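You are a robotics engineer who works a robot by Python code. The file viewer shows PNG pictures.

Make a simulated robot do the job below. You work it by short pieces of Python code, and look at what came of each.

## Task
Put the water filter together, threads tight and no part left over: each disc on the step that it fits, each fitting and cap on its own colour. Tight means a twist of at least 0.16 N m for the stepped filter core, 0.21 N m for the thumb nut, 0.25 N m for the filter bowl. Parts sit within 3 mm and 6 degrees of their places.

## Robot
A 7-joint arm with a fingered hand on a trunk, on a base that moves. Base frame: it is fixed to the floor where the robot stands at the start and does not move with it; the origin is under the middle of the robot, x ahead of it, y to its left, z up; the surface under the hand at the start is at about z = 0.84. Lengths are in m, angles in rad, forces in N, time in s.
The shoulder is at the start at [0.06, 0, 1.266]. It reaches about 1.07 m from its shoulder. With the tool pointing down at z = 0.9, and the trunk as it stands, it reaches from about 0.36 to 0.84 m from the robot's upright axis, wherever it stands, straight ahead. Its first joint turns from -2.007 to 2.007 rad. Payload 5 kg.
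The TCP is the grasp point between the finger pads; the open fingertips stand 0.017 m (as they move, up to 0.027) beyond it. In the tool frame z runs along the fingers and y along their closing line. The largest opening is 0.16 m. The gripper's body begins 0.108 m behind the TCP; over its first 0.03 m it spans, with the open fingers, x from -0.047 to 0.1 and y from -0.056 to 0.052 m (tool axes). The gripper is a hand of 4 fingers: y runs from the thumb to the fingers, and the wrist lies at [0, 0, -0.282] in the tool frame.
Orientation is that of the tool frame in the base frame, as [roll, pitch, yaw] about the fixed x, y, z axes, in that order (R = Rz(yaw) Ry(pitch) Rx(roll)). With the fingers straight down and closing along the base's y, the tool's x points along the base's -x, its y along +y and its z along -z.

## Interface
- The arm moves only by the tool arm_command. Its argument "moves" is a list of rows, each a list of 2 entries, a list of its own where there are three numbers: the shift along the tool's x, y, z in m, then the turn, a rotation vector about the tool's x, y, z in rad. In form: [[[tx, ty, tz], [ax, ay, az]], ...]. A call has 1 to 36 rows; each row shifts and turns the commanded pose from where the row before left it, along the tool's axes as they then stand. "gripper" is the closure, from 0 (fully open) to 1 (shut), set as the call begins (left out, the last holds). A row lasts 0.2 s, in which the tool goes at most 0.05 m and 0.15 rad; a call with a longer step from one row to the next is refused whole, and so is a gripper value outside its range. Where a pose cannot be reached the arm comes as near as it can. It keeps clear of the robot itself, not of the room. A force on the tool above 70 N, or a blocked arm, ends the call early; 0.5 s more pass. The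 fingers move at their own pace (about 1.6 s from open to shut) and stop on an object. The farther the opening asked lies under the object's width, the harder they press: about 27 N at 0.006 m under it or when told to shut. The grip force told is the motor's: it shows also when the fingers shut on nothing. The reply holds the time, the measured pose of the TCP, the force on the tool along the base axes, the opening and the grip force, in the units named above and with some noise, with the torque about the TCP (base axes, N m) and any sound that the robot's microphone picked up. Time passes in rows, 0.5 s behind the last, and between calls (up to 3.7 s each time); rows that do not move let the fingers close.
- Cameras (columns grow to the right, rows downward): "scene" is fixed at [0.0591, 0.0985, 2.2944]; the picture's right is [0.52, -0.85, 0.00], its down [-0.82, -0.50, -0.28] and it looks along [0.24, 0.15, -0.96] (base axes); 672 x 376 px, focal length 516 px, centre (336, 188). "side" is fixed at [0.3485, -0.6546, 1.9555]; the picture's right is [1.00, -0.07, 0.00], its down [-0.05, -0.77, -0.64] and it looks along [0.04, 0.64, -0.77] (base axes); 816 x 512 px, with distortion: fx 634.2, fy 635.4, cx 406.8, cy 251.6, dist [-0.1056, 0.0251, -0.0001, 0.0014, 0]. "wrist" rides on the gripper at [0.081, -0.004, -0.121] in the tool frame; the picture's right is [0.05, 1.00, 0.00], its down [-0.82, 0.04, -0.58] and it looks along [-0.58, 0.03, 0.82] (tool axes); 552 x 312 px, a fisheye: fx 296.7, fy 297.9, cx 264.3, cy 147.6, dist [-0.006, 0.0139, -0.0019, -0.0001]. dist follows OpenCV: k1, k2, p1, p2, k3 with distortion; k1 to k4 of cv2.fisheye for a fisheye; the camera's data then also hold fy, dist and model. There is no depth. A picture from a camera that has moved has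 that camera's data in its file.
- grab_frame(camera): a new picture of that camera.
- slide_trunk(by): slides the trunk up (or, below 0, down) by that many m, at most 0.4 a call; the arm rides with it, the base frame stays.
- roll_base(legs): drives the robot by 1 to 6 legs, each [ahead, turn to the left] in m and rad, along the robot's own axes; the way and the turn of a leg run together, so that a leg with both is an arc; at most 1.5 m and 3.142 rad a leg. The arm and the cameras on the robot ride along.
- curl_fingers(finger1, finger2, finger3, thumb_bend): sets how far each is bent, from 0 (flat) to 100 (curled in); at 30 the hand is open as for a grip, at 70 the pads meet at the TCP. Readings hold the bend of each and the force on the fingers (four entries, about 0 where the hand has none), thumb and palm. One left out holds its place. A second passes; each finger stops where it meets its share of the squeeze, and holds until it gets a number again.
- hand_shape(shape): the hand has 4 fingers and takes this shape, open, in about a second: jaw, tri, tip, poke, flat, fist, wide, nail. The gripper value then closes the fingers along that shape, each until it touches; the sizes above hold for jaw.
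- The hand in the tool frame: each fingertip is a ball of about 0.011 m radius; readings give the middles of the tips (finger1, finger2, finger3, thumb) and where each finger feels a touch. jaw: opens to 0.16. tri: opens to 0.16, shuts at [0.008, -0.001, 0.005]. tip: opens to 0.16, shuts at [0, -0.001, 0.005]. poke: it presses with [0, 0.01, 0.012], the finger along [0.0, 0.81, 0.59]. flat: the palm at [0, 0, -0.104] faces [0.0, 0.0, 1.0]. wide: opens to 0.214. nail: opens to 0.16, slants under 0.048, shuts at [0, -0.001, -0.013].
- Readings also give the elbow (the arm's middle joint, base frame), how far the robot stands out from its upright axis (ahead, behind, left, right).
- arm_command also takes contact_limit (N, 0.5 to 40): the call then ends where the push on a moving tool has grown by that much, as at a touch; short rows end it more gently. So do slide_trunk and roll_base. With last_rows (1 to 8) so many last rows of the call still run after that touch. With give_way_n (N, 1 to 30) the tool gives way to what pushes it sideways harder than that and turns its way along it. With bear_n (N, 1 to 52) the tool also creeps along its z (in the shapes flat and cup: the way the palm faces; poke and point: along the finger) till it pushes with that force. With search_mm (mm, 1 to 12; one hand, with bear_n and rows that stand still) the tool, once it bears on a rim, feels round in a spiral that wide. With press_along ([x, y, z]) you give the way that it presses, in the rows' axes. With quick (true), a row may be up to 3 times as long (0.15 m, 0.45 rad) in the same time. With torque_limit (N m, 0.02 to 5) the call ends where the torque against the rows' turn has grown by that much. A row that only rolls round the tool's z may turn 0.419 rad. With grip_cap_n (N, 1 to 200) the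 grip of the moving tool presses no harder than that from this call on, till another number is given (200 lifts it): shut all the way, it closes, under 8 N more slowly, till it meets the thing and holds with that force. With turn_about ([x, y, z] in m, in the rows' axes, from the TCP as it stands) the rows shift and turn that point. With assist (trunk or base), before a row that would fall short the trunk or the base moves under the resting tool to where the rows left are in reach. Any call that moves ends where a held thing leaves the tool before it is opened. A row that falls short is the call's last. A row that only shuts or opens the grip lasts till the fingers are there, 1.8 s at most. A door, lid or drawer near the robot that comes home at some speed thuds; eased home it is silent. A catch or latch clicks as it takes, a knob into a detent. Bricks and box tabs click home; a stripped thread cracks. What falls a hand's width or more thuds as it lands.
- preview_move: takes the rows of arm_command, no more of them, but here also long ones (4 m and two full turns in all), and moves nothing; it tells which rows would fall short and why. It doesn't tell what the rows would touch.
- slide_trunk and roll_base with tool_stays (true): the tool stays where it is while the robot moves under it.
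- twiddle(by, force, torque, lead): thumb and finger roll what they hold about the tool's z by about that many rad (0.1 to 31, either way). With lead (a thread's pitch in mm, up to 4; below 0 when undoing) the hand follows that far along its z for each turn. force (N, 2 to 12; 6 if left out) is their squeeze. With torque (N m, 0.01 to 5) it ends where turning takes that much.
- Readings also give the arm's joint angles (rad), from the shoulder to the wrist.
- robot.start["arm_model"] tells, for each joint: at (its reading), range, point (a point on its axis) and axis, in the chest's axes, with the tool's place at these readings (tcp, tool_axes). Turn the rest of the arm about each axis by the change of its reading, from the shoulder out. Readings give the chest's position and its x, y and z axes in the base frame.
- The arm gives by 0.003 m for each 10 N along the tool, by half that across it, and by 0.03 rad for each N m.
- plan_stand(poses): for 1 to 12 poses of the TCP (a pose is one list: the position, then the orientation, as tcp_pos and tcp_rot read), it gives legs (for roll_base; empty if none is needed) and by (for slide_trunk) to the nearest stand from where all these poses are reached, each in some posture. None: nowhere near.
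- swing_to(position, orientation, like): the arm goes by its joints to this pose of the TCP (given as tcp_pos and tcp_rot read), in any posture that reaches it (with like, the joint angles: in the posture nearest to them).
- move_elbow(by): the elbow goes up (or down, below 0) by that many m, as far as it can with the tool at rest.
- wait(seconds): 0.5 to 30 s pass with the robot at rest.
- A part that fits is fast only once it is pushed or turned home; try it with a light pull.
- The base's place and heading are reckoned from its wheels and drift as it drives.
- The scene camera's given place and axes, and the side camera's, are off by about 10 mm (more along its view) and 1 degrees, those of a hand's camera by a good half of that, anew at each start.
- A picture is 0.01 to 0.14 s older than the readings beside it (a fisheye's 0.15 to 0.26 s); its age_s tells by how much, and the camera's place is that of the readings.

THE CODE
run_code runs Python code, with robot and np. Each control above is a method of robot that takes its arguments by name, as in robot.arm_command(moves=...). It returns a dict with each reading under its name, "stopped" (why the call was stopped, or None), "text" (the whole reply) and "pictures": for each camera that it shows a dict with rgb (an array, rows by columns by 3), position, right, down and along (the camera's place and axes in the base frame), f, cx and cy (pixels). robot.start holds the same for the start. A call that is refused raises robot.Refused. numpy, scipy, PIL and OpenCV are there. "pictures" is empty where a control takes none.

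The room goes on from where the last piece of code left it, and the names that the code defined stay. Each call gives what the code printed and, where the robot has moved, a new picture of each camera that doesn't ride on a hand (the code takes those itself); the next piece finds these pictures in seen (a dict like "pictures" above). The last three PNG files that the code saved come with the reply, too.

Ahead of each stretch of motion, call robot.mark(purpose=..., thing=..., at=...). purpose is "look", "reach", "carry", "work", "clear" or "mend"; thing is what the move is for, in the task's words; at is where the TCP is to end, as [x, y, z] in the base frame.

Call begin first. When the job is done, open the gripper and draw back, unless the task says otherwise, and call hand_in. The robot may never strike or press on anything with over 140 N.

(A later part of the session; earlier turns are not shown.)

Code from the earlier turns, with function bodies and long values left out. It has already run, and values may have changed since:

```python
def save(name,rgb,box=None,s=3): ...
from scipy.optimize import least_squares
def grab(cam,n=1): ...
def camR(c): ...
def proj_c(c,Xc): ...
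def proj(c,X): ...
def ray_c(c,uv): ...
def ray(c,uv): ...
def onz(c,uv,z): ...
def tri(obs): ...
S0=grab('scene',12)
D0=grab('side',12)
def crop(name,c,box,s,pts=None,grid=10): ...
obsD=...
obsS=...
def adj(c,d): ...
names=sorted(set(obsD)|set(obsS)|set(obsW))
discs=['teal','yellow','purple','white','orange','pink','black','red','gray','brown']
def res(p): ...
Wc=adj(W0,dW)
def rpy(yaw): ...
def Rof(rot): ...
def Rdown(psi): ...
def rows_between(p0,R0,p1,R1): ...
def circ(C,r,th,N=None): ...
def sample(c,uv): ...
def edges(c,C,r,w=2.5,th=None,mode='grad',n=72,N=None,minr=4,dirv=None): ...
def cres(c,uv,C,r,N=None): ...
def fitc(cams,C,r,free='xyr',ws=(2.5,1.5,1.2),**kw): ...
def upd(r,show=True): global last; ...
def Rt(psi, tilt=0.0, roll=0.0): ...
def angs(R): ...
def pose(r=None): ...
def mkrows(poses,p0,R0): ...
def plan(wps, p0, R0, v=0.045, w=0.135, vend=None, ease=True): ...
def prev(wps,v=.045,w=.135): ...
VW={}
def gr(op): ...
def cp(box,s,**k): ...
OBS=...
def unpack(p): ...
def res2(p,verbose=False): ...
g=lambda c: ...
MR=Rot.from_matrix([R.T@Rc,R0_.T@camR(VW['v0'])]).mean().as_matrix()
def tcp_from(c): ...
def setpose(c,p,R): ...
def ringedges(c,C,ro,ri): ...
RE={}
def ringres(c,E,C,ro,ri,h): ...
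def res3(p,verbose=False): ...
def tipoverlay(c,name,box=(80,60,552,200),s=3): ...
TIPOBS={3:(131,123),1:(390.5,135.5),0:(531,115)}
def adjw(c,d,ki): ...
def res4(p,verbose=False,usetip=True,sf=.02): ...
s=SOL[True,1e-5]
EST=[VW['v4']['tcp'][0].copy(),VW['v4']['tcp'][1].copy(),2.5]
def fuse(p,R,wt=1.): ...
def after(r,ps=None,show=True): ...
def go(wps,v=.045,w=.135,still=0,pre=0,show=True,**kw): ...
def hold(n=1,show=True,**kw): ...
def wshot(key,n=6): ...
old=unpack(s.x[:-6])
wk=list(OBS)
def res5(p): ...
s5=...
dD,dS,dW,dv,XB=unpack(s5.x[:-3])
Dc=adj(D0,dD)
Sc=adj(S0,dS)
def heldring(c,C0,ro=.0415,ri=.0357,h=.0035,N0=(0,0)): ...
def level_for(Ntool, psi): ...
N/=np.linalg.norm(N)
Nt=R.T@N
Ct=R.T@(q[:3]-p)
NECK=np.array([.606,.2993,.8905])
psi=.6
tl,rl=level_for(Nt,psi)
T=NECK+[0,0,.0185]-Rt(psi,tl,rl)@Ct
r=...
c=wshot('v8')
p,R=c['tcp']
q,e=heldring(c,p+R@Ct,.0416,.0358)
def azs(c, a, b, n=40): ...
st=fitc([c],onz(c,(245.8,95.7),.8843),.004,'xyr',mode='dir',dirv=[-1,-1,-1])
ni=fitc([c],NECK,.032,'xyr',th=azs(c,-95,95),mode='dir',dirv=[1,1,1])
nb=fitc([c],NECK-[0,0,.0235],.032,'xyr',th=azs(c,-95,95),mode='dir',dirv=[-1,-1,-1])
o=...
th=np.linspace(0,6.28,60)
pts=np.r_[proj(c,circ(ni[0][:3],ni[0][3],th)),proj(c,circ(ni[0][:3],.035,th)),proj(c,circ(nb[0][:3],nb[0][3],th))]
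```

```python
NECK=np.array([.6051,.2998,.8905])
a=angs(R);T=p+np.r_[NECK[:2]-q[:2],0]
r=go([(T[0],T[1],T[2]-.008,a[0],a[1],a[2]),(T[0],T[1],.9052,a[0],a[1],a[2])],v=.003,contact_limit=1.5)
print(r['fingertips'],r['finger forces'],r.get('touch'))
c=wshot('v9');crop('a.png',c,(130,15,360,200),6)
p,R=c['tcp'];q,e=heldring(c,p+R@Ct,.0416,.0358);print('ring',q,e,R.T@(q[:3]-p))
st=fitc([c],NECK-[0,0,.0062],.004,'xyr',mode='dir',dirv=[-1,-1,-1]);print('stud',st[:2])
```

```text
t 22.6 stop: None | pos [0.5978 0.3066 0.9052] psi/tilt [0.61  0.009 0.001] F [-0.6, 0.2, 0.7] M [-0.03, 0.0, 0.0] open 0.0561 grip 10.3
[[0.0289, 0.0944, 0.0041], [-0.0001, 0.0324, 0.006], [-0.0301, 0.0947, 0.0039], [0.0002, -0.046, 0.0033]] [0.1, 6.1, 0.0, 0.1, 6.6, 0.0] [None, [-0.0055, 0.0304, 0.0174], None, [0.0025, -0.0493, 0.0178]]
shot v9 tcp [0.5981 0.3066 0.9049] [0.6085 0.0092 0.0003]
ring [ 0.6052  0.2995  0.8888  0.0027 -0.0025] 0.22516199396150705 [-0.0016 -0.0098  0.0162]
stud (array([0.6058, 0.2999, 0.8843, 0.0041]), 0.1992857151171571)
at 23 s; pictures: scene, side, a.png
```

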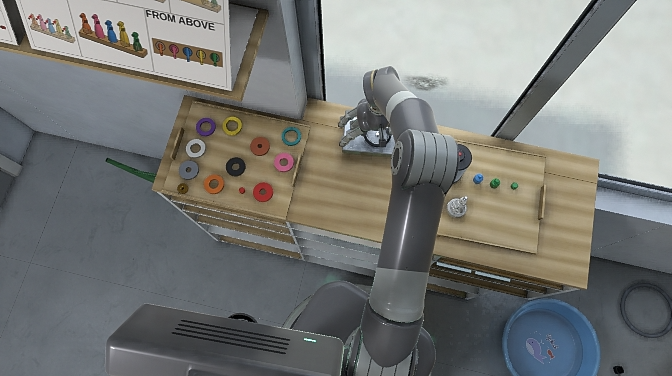

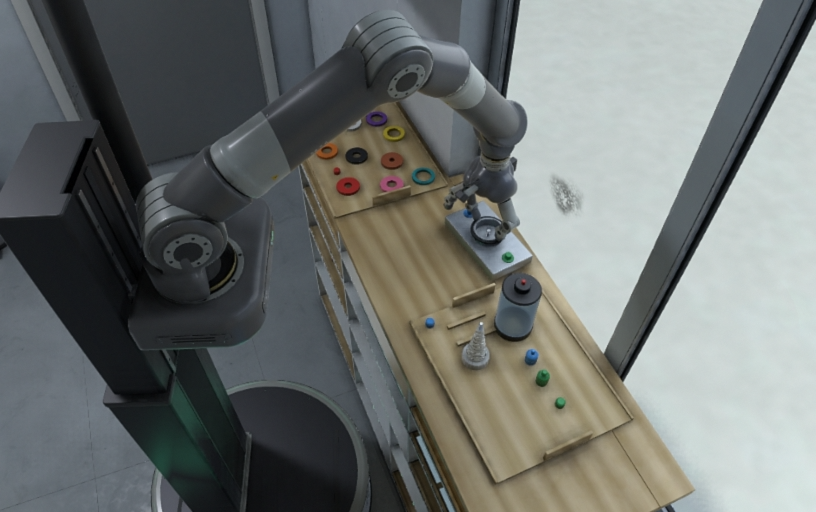

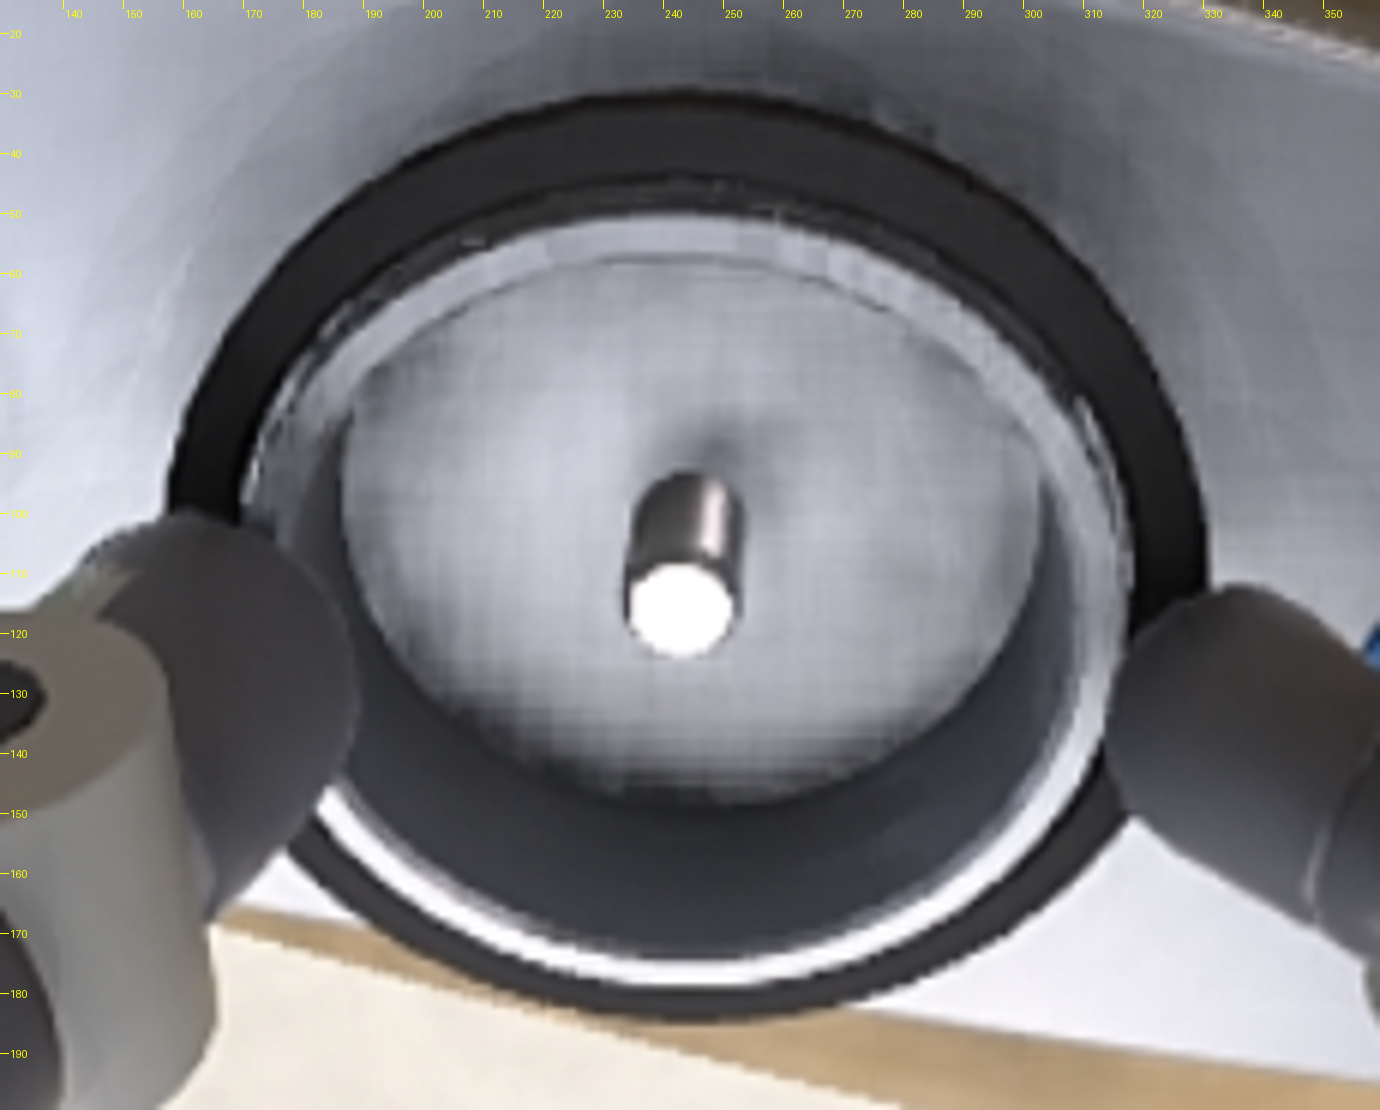

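```python
p,R=EST[:2];a=angs(R)
robot.mark(purpose='clear',thing='O-ring',at=[float(p[0]),float(p[1]),.94])
r=go([(p[0],p[1],.94,a[0],0,0)],v=.02,pre=3,gripper=gr(.085))
print(r['fingertips'],r['bend'])
c=wshot('v10');save('a.png',c['rgb'],None,2.5)
D=grab('side',6);crop('b.png',D,(435,190,555,290),8)
```

```text
t 24.8 stop: None | pos [0.5983 0.3046 0.9392] psi/tilt [ 0.609  0.002 -0.001] F [0.3, 0.1, -0.3] M [-0.04, 0.0, 0.01] open 0.0853 grip 0.1
[[0.0297, 0.1249, -0.0151], [0.0009, 0.0534, 0.007], [-0.0309, 0.1252, -0.0155], [-0.0001, -0.0554, 0.0043]] [1.0, 49.0, 1.0, 49.0]
shot v10 tcp [0.5979 0.3054 0.9396] [ 0.6079  0.0019 -0.001 ]
at 25 s; pictures: scene, side, a.png, b.png
```

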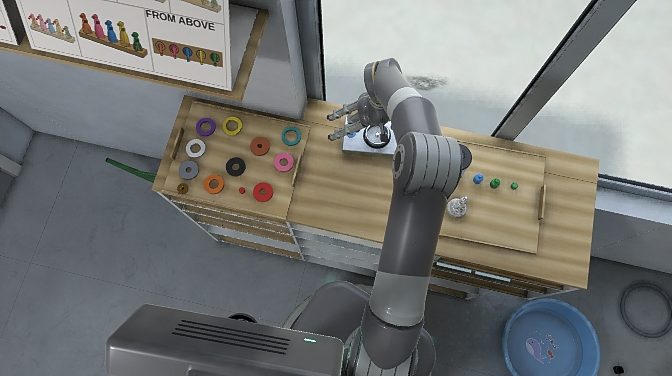

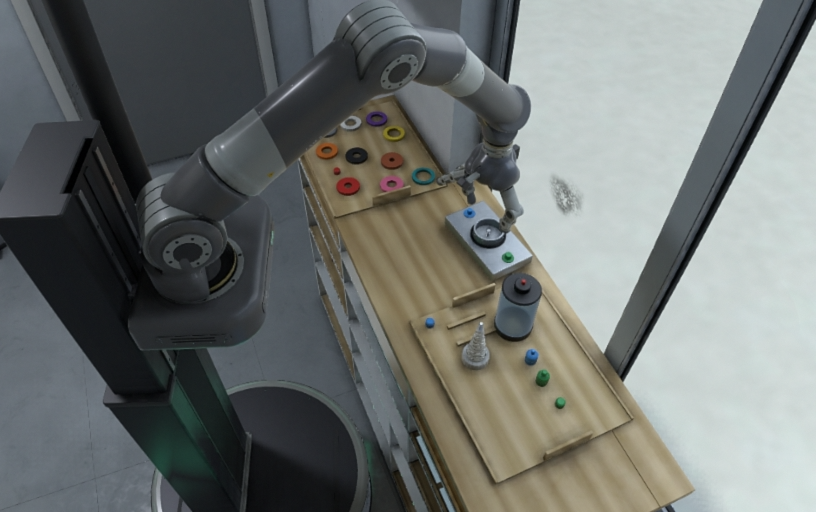

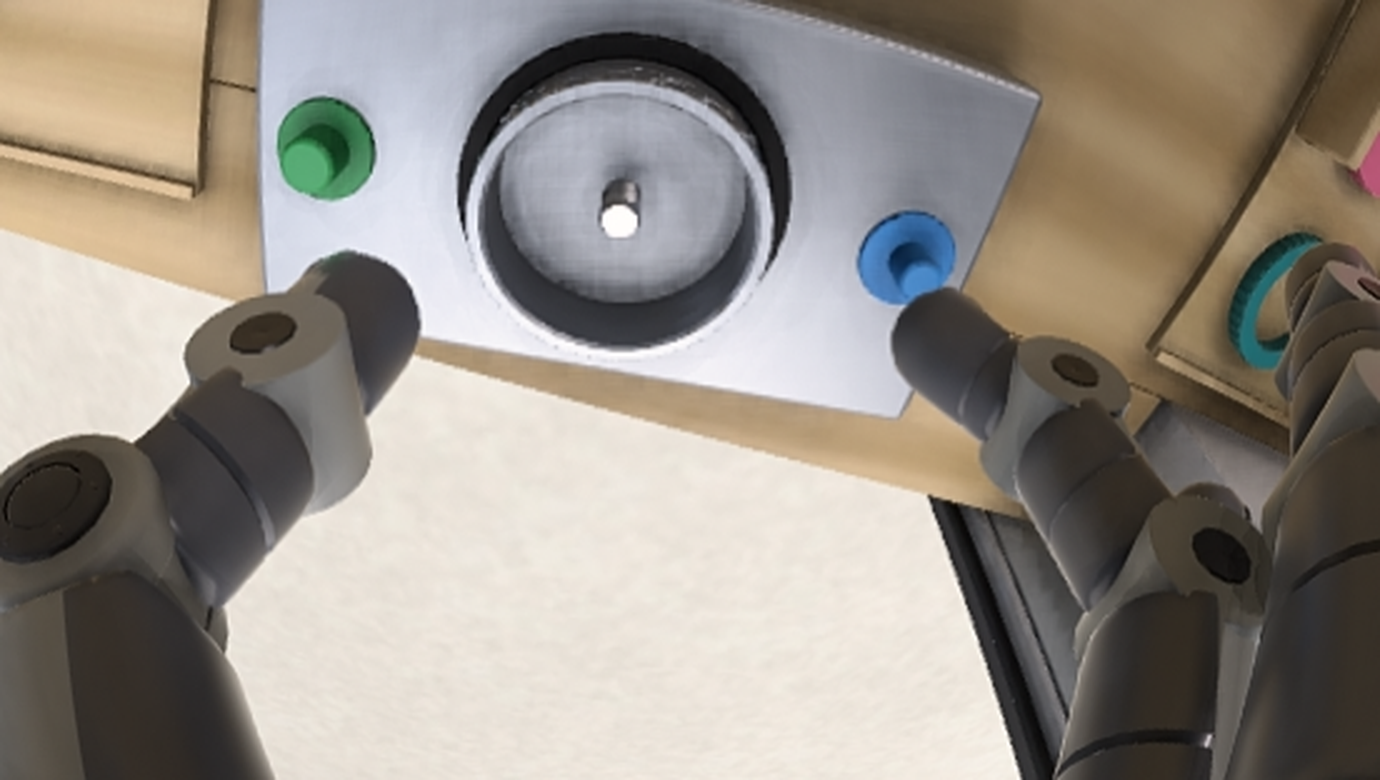

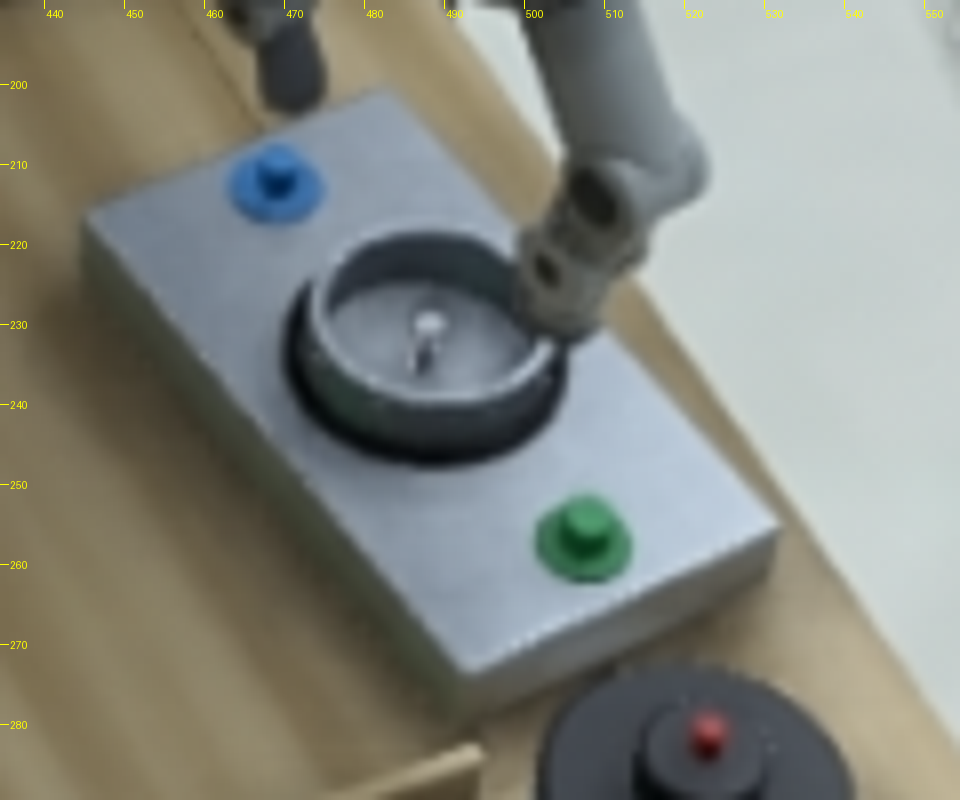

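```python
th=np.linspace(0,6.28,70)
o=fitc([c],[*NECK[:2],.867],.0416,'xyz',th=azs(c,100,260),mode='dir',dirv=[1,1,1]);print('ring bottom',o[:2])
c8=adj(VW['v8'],dW)
for n,r0 in(('gsp',.007),('bsp',.0055)):
    print(n,fitc([c8,c],XB[n],r0,'xyzr')[:2], fitc([c8,c],[*XB[n][:2],.868],.0143,'xyzr')[:2])
def WV(k): return adj(VW[k],dW+(dv[wk.index(k)] if k in wk else 0))
def sor(c,C,prof,n=40,N=None):
    Nn=np.array([0,0,1.]) if N is None else N
    return np.concatenate([proj(c,circ(np.array(C)+Nn*h,r,np.linspace(0,6.28,max(12,int(n*r/.012))),N)) for r,h in prof])
ZT=.8458
c4=WV('v4');c3=WV('v3');c2=WV('v2')
fitp=[(.0125,0),(.0125,.024),(.0045,.039)]
pts=np.r_[sor(c4,[*XB['gfit'][:2],ZT],fitp),sor(c4,[*XB['bfit'][:2],ZT],fitp[:2]+[(.003,.039)])]
crop('a.png',c4,(120,165,230,275),10,pts)
corep=[(.0275,0),(.0275,.022)]+[(.0205-.0015*i,.022+.0085*(i+1)) for i in range(10)]+[(.004,XB['core'][2]-ZT)]
crop('b.png',c3,(265,120,365,312),6,sor(c3,[*XB['core'][:2],ZT],corep,12))
crop('c.png',c2,(65,25,375,125),4.4,np.r_[sor(c2,[*XB['gcap'][:2],ZT],[(.008,0),(.008,.0145)],20),sor(c2,[*XB['bcap'][:2],ZT],[(.008,0),(.008,.0145)],20)])
```

```text
ring bottom (array([0.6047, 0.2998, 0.8721, 0.0416]), 0.1521052817320781)
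gsp (array([0.6491, 0.2261, 0.867 , 0.0072]), 0.18705949843007877) (array([0.6484, 0.2262, 0.853 , 0.0156]), 0.18789950221025375)
bsp (array([0.5744, 0.3852, 0.8593, 0.0056]), 0.20777776956767516) (array([0.5728, 0.379 , 0.856 , 0.0154]), 0.18292958355263492)
at 25 s; pictures: a.png, b.png, c.png
```

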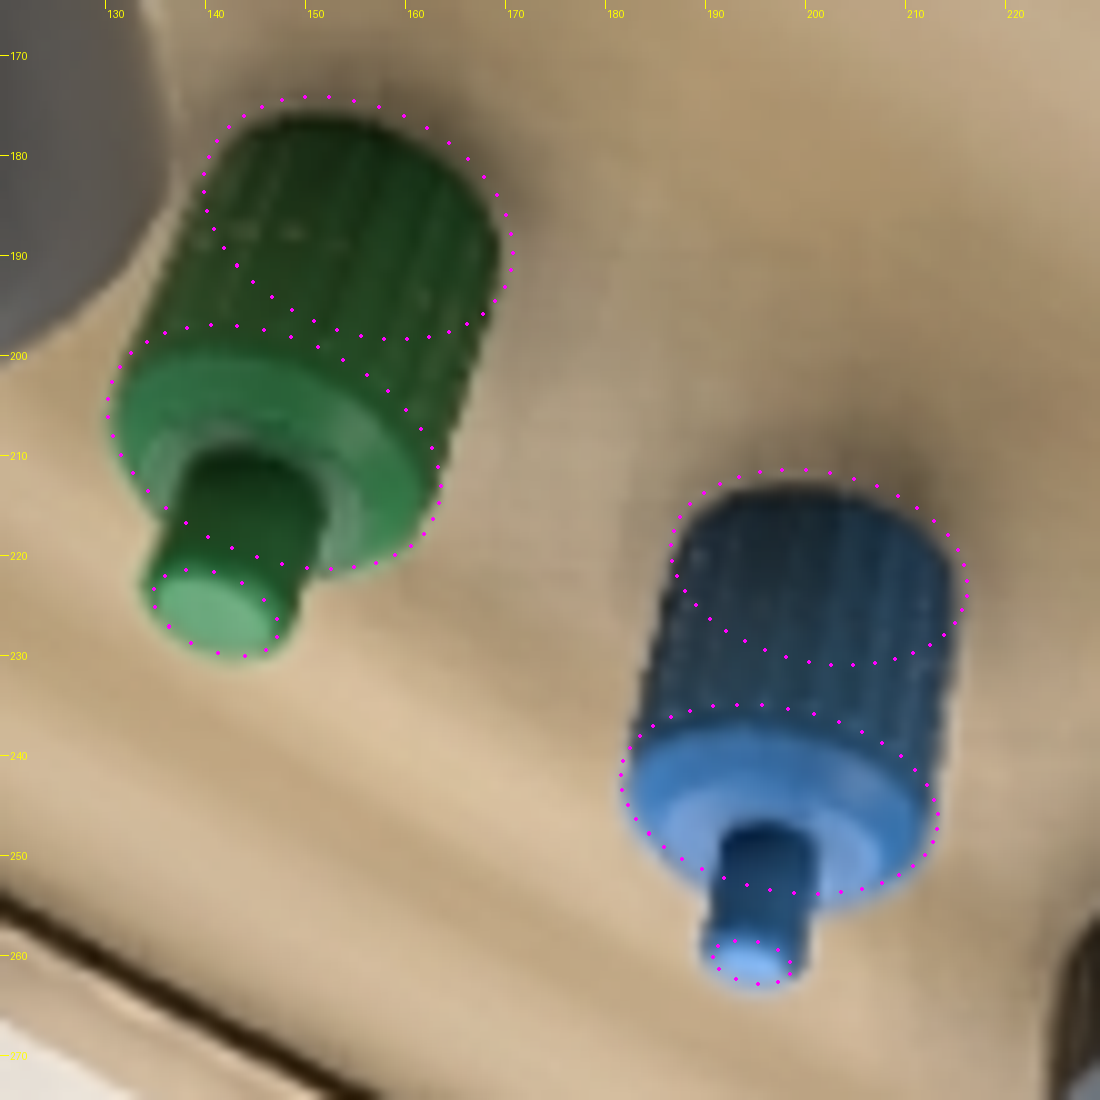

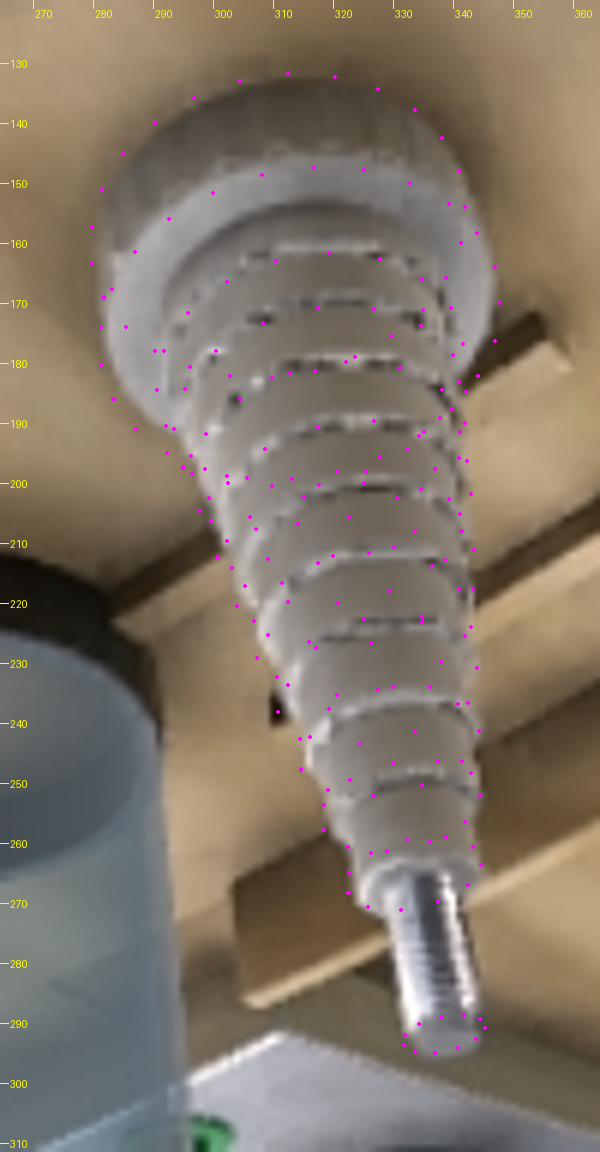

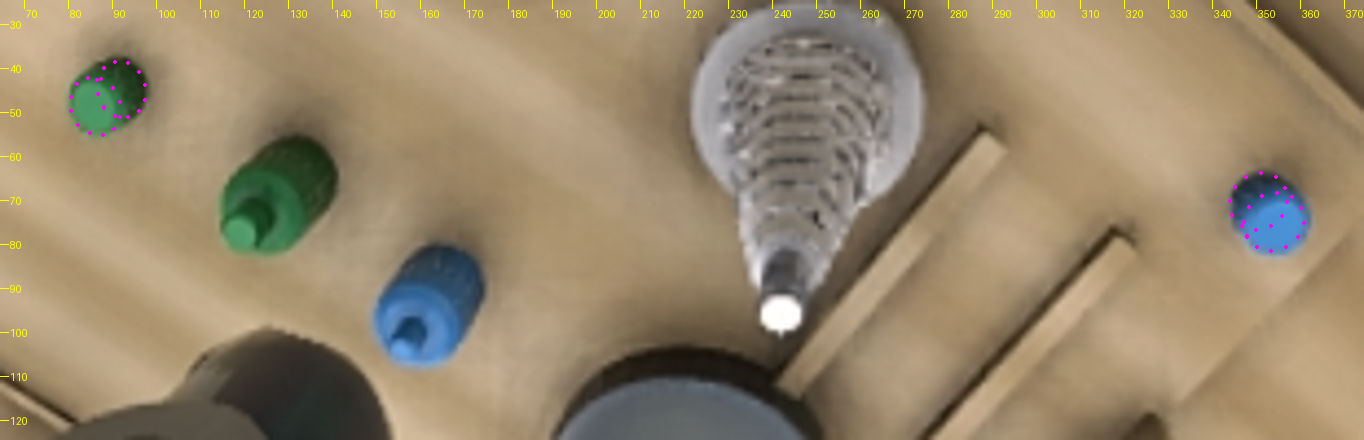

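```python
crop('a.png',c,(170,0,330,150),8,np.r_[proj(c,circ([*NECK[:2],.867],.0416,th)),proj(c,circ([*NECK[:2],.8705],.0416,th))])
sm=tri([(Dc,(566,194)),(Sc,(425,83))])[0];zt=.842
w1=onz(Dc,(449,177),zt);w2=onz(Sc,(183.7,94.5),zt);wd=(w2-w1)[:2];wd/=np.linalg.norm(wd);wn=np.array([wd[1],-wd[0]])
print('glass',sm[:2]@wn,'wall',w1,w1[:2]@wn,wn,'frame',onz(Dc,(476,170),zt)[:2]@wn,'neck',NECK[:2]@wn,'gsp',XB['gsp'][:2]@wn)
robot.mark(purpose='reach',thing='stepped filter core',at=[.538,-.008,.955])
r=go([(.59,.28,1.0,.62,0),(.55,.12,1.04,.7,0)],gripper=gr(.04))
print(r['fingertips'],r['bend'])
c=wshot('v11');save('b.png',c['rgb'],None,2.5)
D=grab('side',6);crop('c.png',D,(420,160,560,320),6)
```

```text
glass 0.7744600485684091 wall [0.5415 0.5241 0.842 ] 0.6828735434809623 [0.9452 0.3264] frame 0.758747167408245 neck 0.6698160546692444 gsp 0.6793962774203655
t 26.7 stop: None | pos [0.5484 0.1214 1.0393] psi/tilt [ 0.697  0.001 -0.002] F [0.8, -0.2, 0.1] M [-0.03, 0.03, -0.01] open 0.04 grip 0.1
[[0.0301, 0.1206, -0.0108], [0.0005, 0.0302, 0.0059], [-0.03, 0.1204, -0.0113], [-0.0006, -0.0331, 0.0044]] [4.0, 60.0, 4.0, 60.0]
shot v11 tcp [0.549  0.1214 1.0399] [ 0.6963  0.0008 -0.0022]
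at 27 s; pictures: scene, side, a.png, b.png, c.png
```

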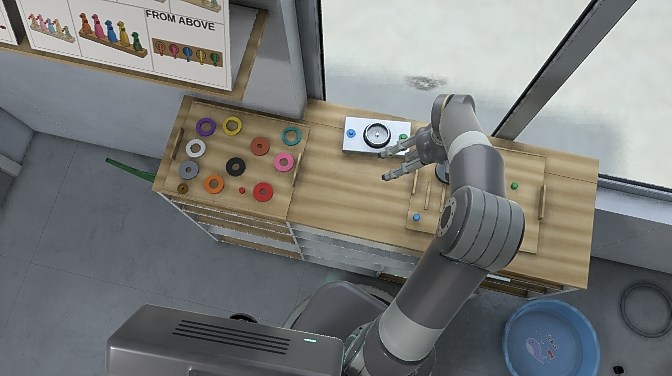

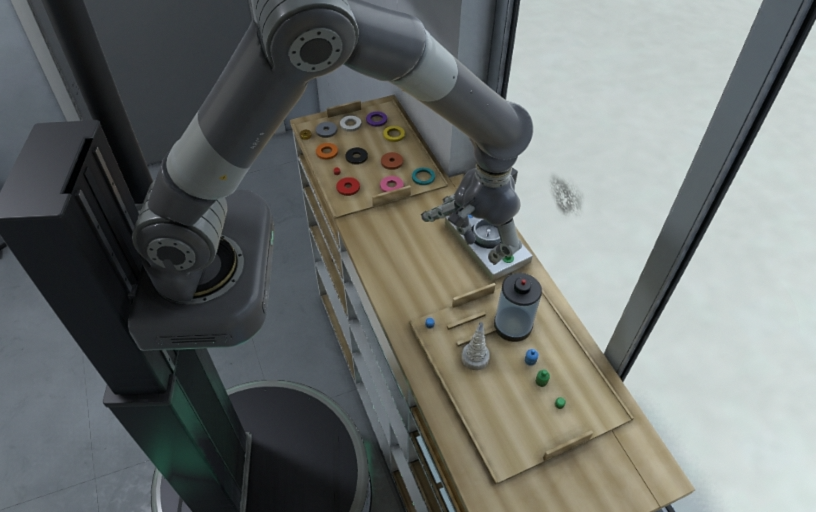

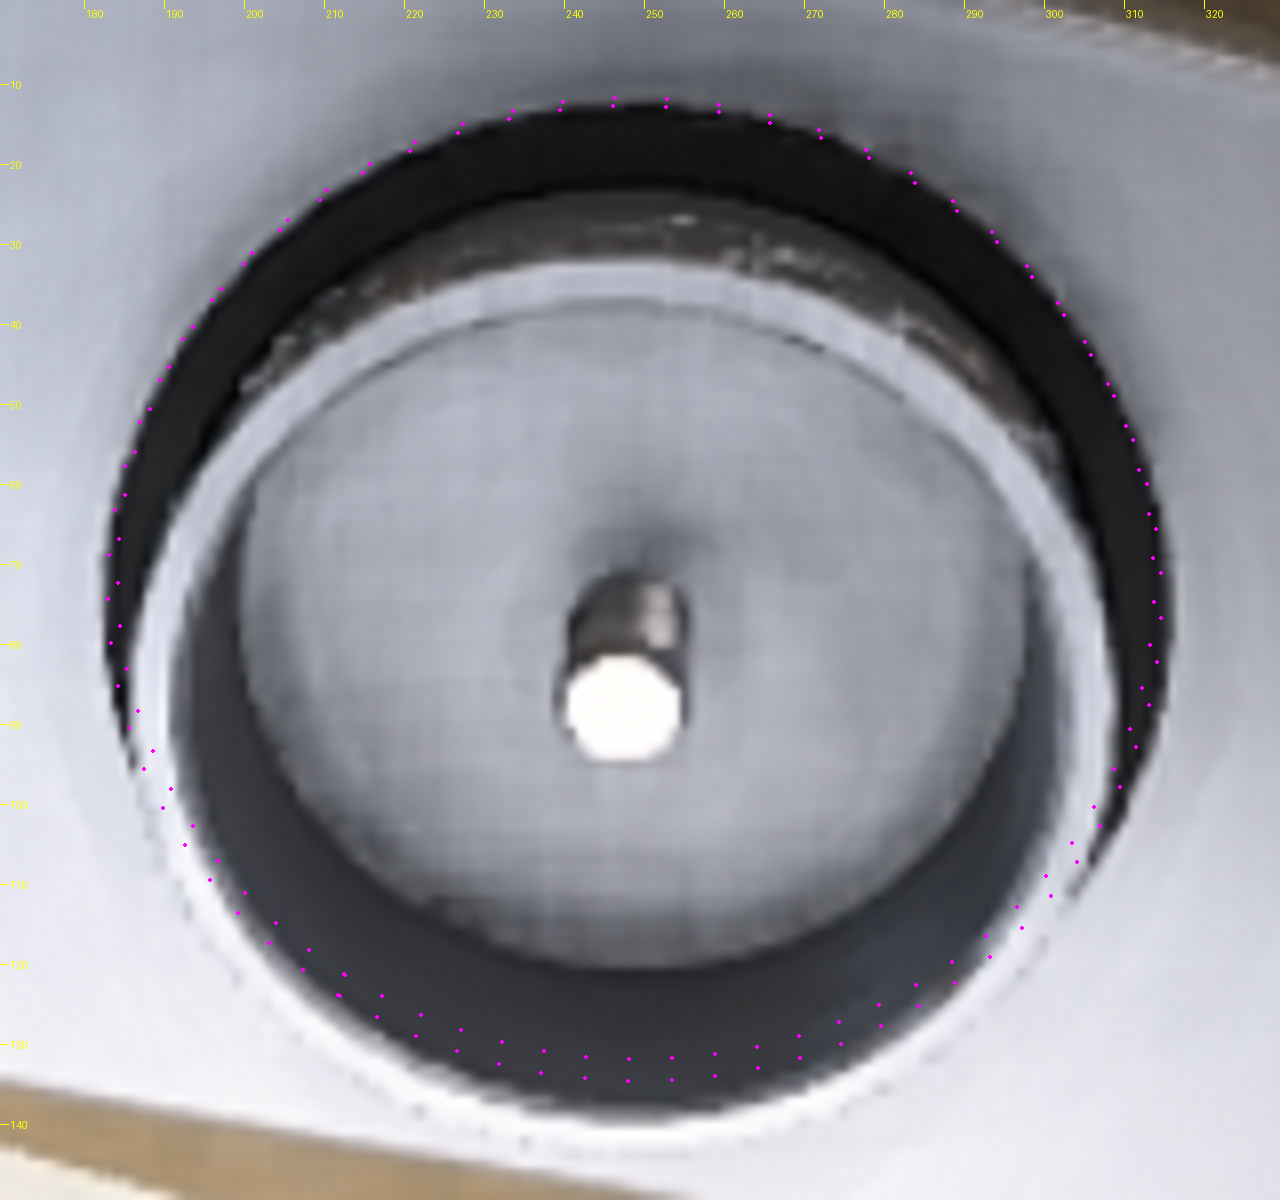

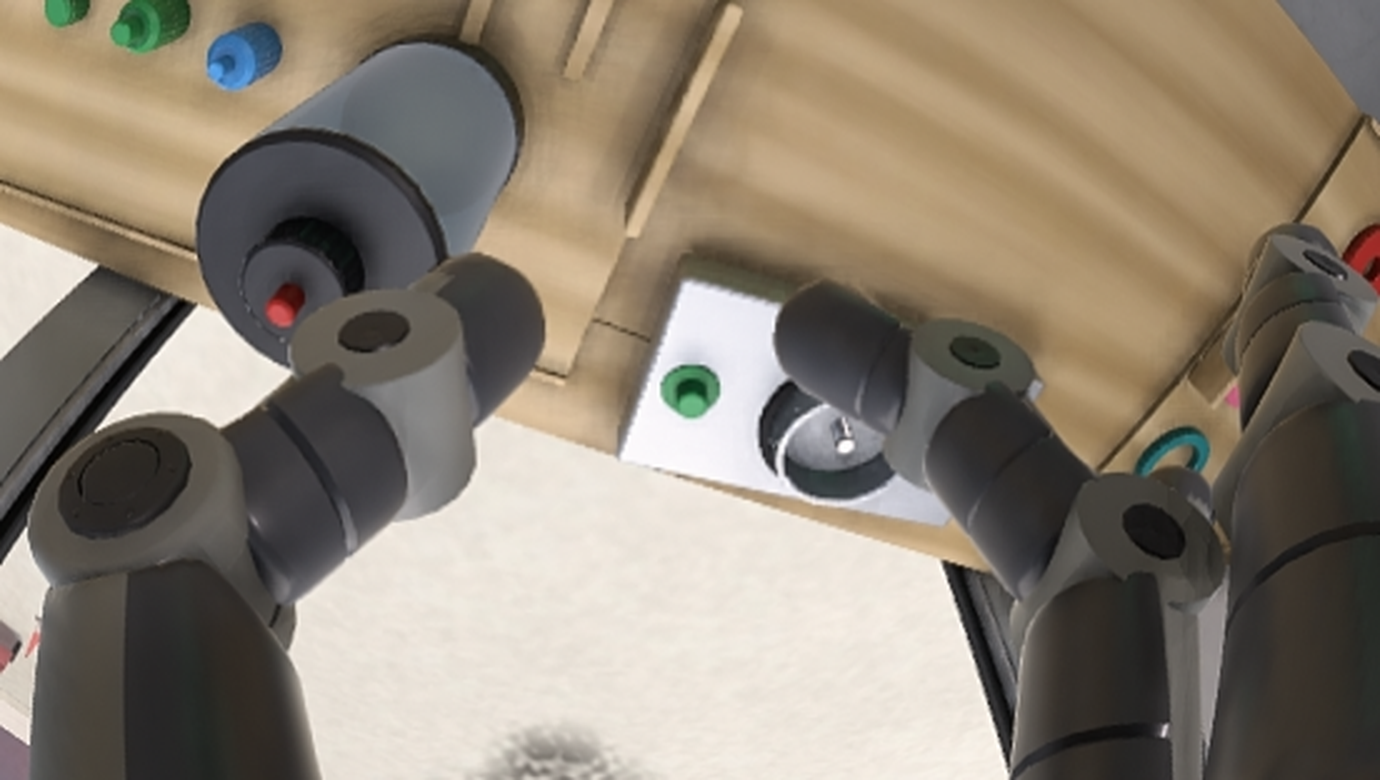

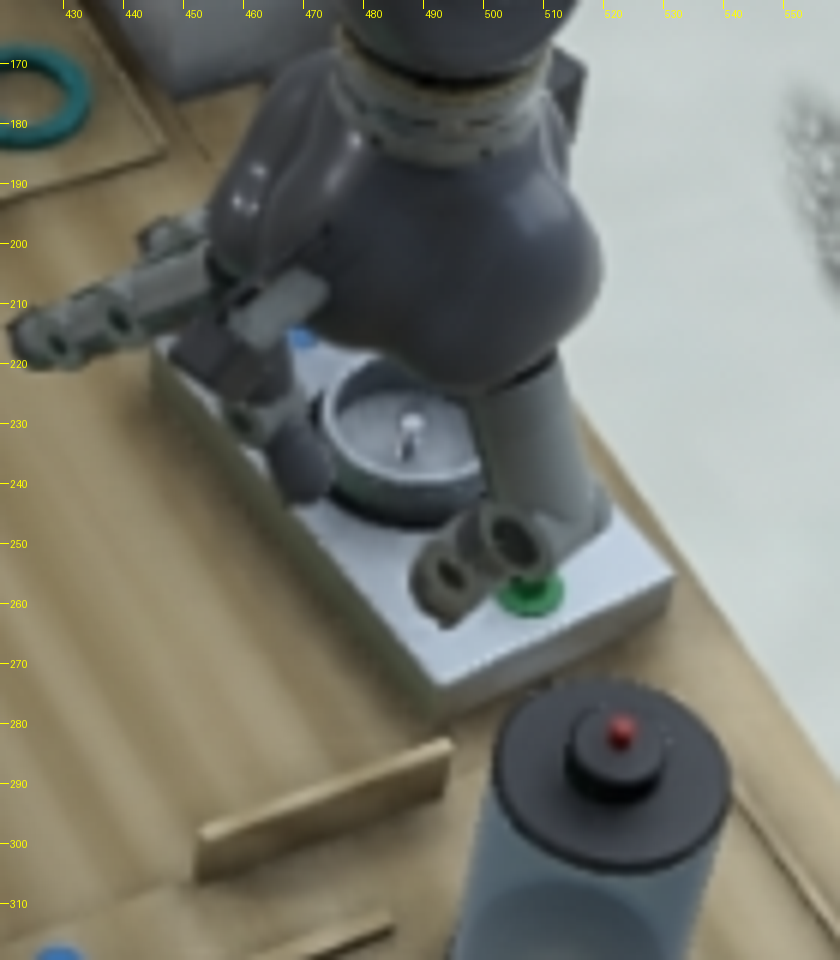

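```python
def onx(c,uv,x):
    p,R=c['tcp'];o=R.T@(c['position']-p);d=R.T@ray(c,uv)[0];return o+d*(x-o[0])/d[0]
for k,pts in dict(v11=[(975,352),(1153,531),(374,331),(124,474)],v10=[(1073,369),(1221,555),(263,332),(55,497)],v4=[(1105,377),(1238,561),(234,330),(43,500)]).items():
    cc=WV(k);print(k,[onx(cc,np.array(u)/2.5-.5,x).round(3).tolist() for u,x in zip(pts,(.011,.011,.013,.014))])
print('handles')
for nm,o in dict(RH1=[(Dc,(453.2,298)),(WV('v2'),(331,132.5))],RH2=[(Dc,(494,283)),(WV('v2'),(278.5,182.5))],LH1=[(Dc,(372.3,197)),(Sc,(293,186)),(WV('v1'),(472,34))],LH2=[(Dc,(409.5,186)),(Wc if False else WV('v0'),(352,60.5)),(WV('v1'),(442,107))],
   LH3=[(Dc,(326.5,108.5)),(Sc,(169.7,156))]).items(): print(nm,tri(o))
print(onz(Sc,(178.5,127),.872),onz(Dc,(544,456),.872),onz(Dc,(591,432),.872))
for uv in[(447,327.5),(485,313),(457,343)]:print('rail',onz(Dc,uv,.852))
for uv in[(409.5,322),(632.5,418),(497,482)]:print('trayR',onz(Dc,uv,.848))
for uv in[(334,216.5),(446.5,185),(292,123)]:print('trayL',onz(Dc,uv,.848))
c11=WV('v11');c2=WV('v2');BX=XB['rpin']
bp=[(.0415,0),(.0415,.02),(.039,.124),(.039,.128),(.016,.128),(.016,.143),(.0037,.155)]
crop('a.png',c11,(60,5,220,160),7,sor(c11,[*BX[:2],ZT],bp,14));crop('b.png',c2,(150,95,270,245),7,sor(c2,[*BX[:2],ZT],bp,14))
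```

```text
v11 [[0.011, 0.048, -0.015], [0.011, 0.06, -0.053], [0.013, -0.042, -0.02], [0.014, -0.064, -0.053]]
v10 [[0.011, 0.065, -0.018], [0.011, 0.069, -0.058], [0.013, -0.059, -0.021], [0.014, -0.072, -0.058]]
v4 [[0.011, 0.072, -0.019], [0.011, 0.073, -0.06], [0.013, -0.065, -0.02], [0.014, -0.075, -0.059]]
handles
RH1 (array([0.5081, 0.1289, 0.8641]), [array([0.1, 0.2]), array([0.3, 0.2])])
RH2 (array([0.5988, 0.157 , 0.8723]), [array([0.1, 0.3]), array([0.4, 0.4])])
LH1 (array([0.344 , 0.4257, 0.8788]), [array([-0.2,  0.1]), array([-0.1, -1.7]), array([-0.2, -3.8])])
LH2 (array([0.4359, 0.4602, 0.8783]), [array([-0.1, -0.3]), array([ 0. , -0.2]), array([-0.6, -0.2])])
LH3 (array([0.2265, 0.7819, 0.8766]), [array([ 0.1, -0. ]), array([-0. ,  0.1])])
[0.3152 0.8172 0.872 ] [ 0.6317 -0.2314  0.872 ] [ 0.7269 -0.1925  0.872 ]
rail [0.4888 0.064  0.852 ]
rail [0.5725 0.0954 0.852 ]
rail [0.5053 0.0254 0.852 ]
trayR [0.4123 0.0848 0.848 ]
trayR [ 0.8218 -0.1604  0.848 ]
trayR [ 0.5451 -0.2638  0.848 ]
trayL [0.2508 0.3966 0.848 ]
trayL [0.5311 0.489  0.848 ]
trayL [0.1284 0.7605 0.848 ]
at 27 s; pictures: a.png, b.png
```

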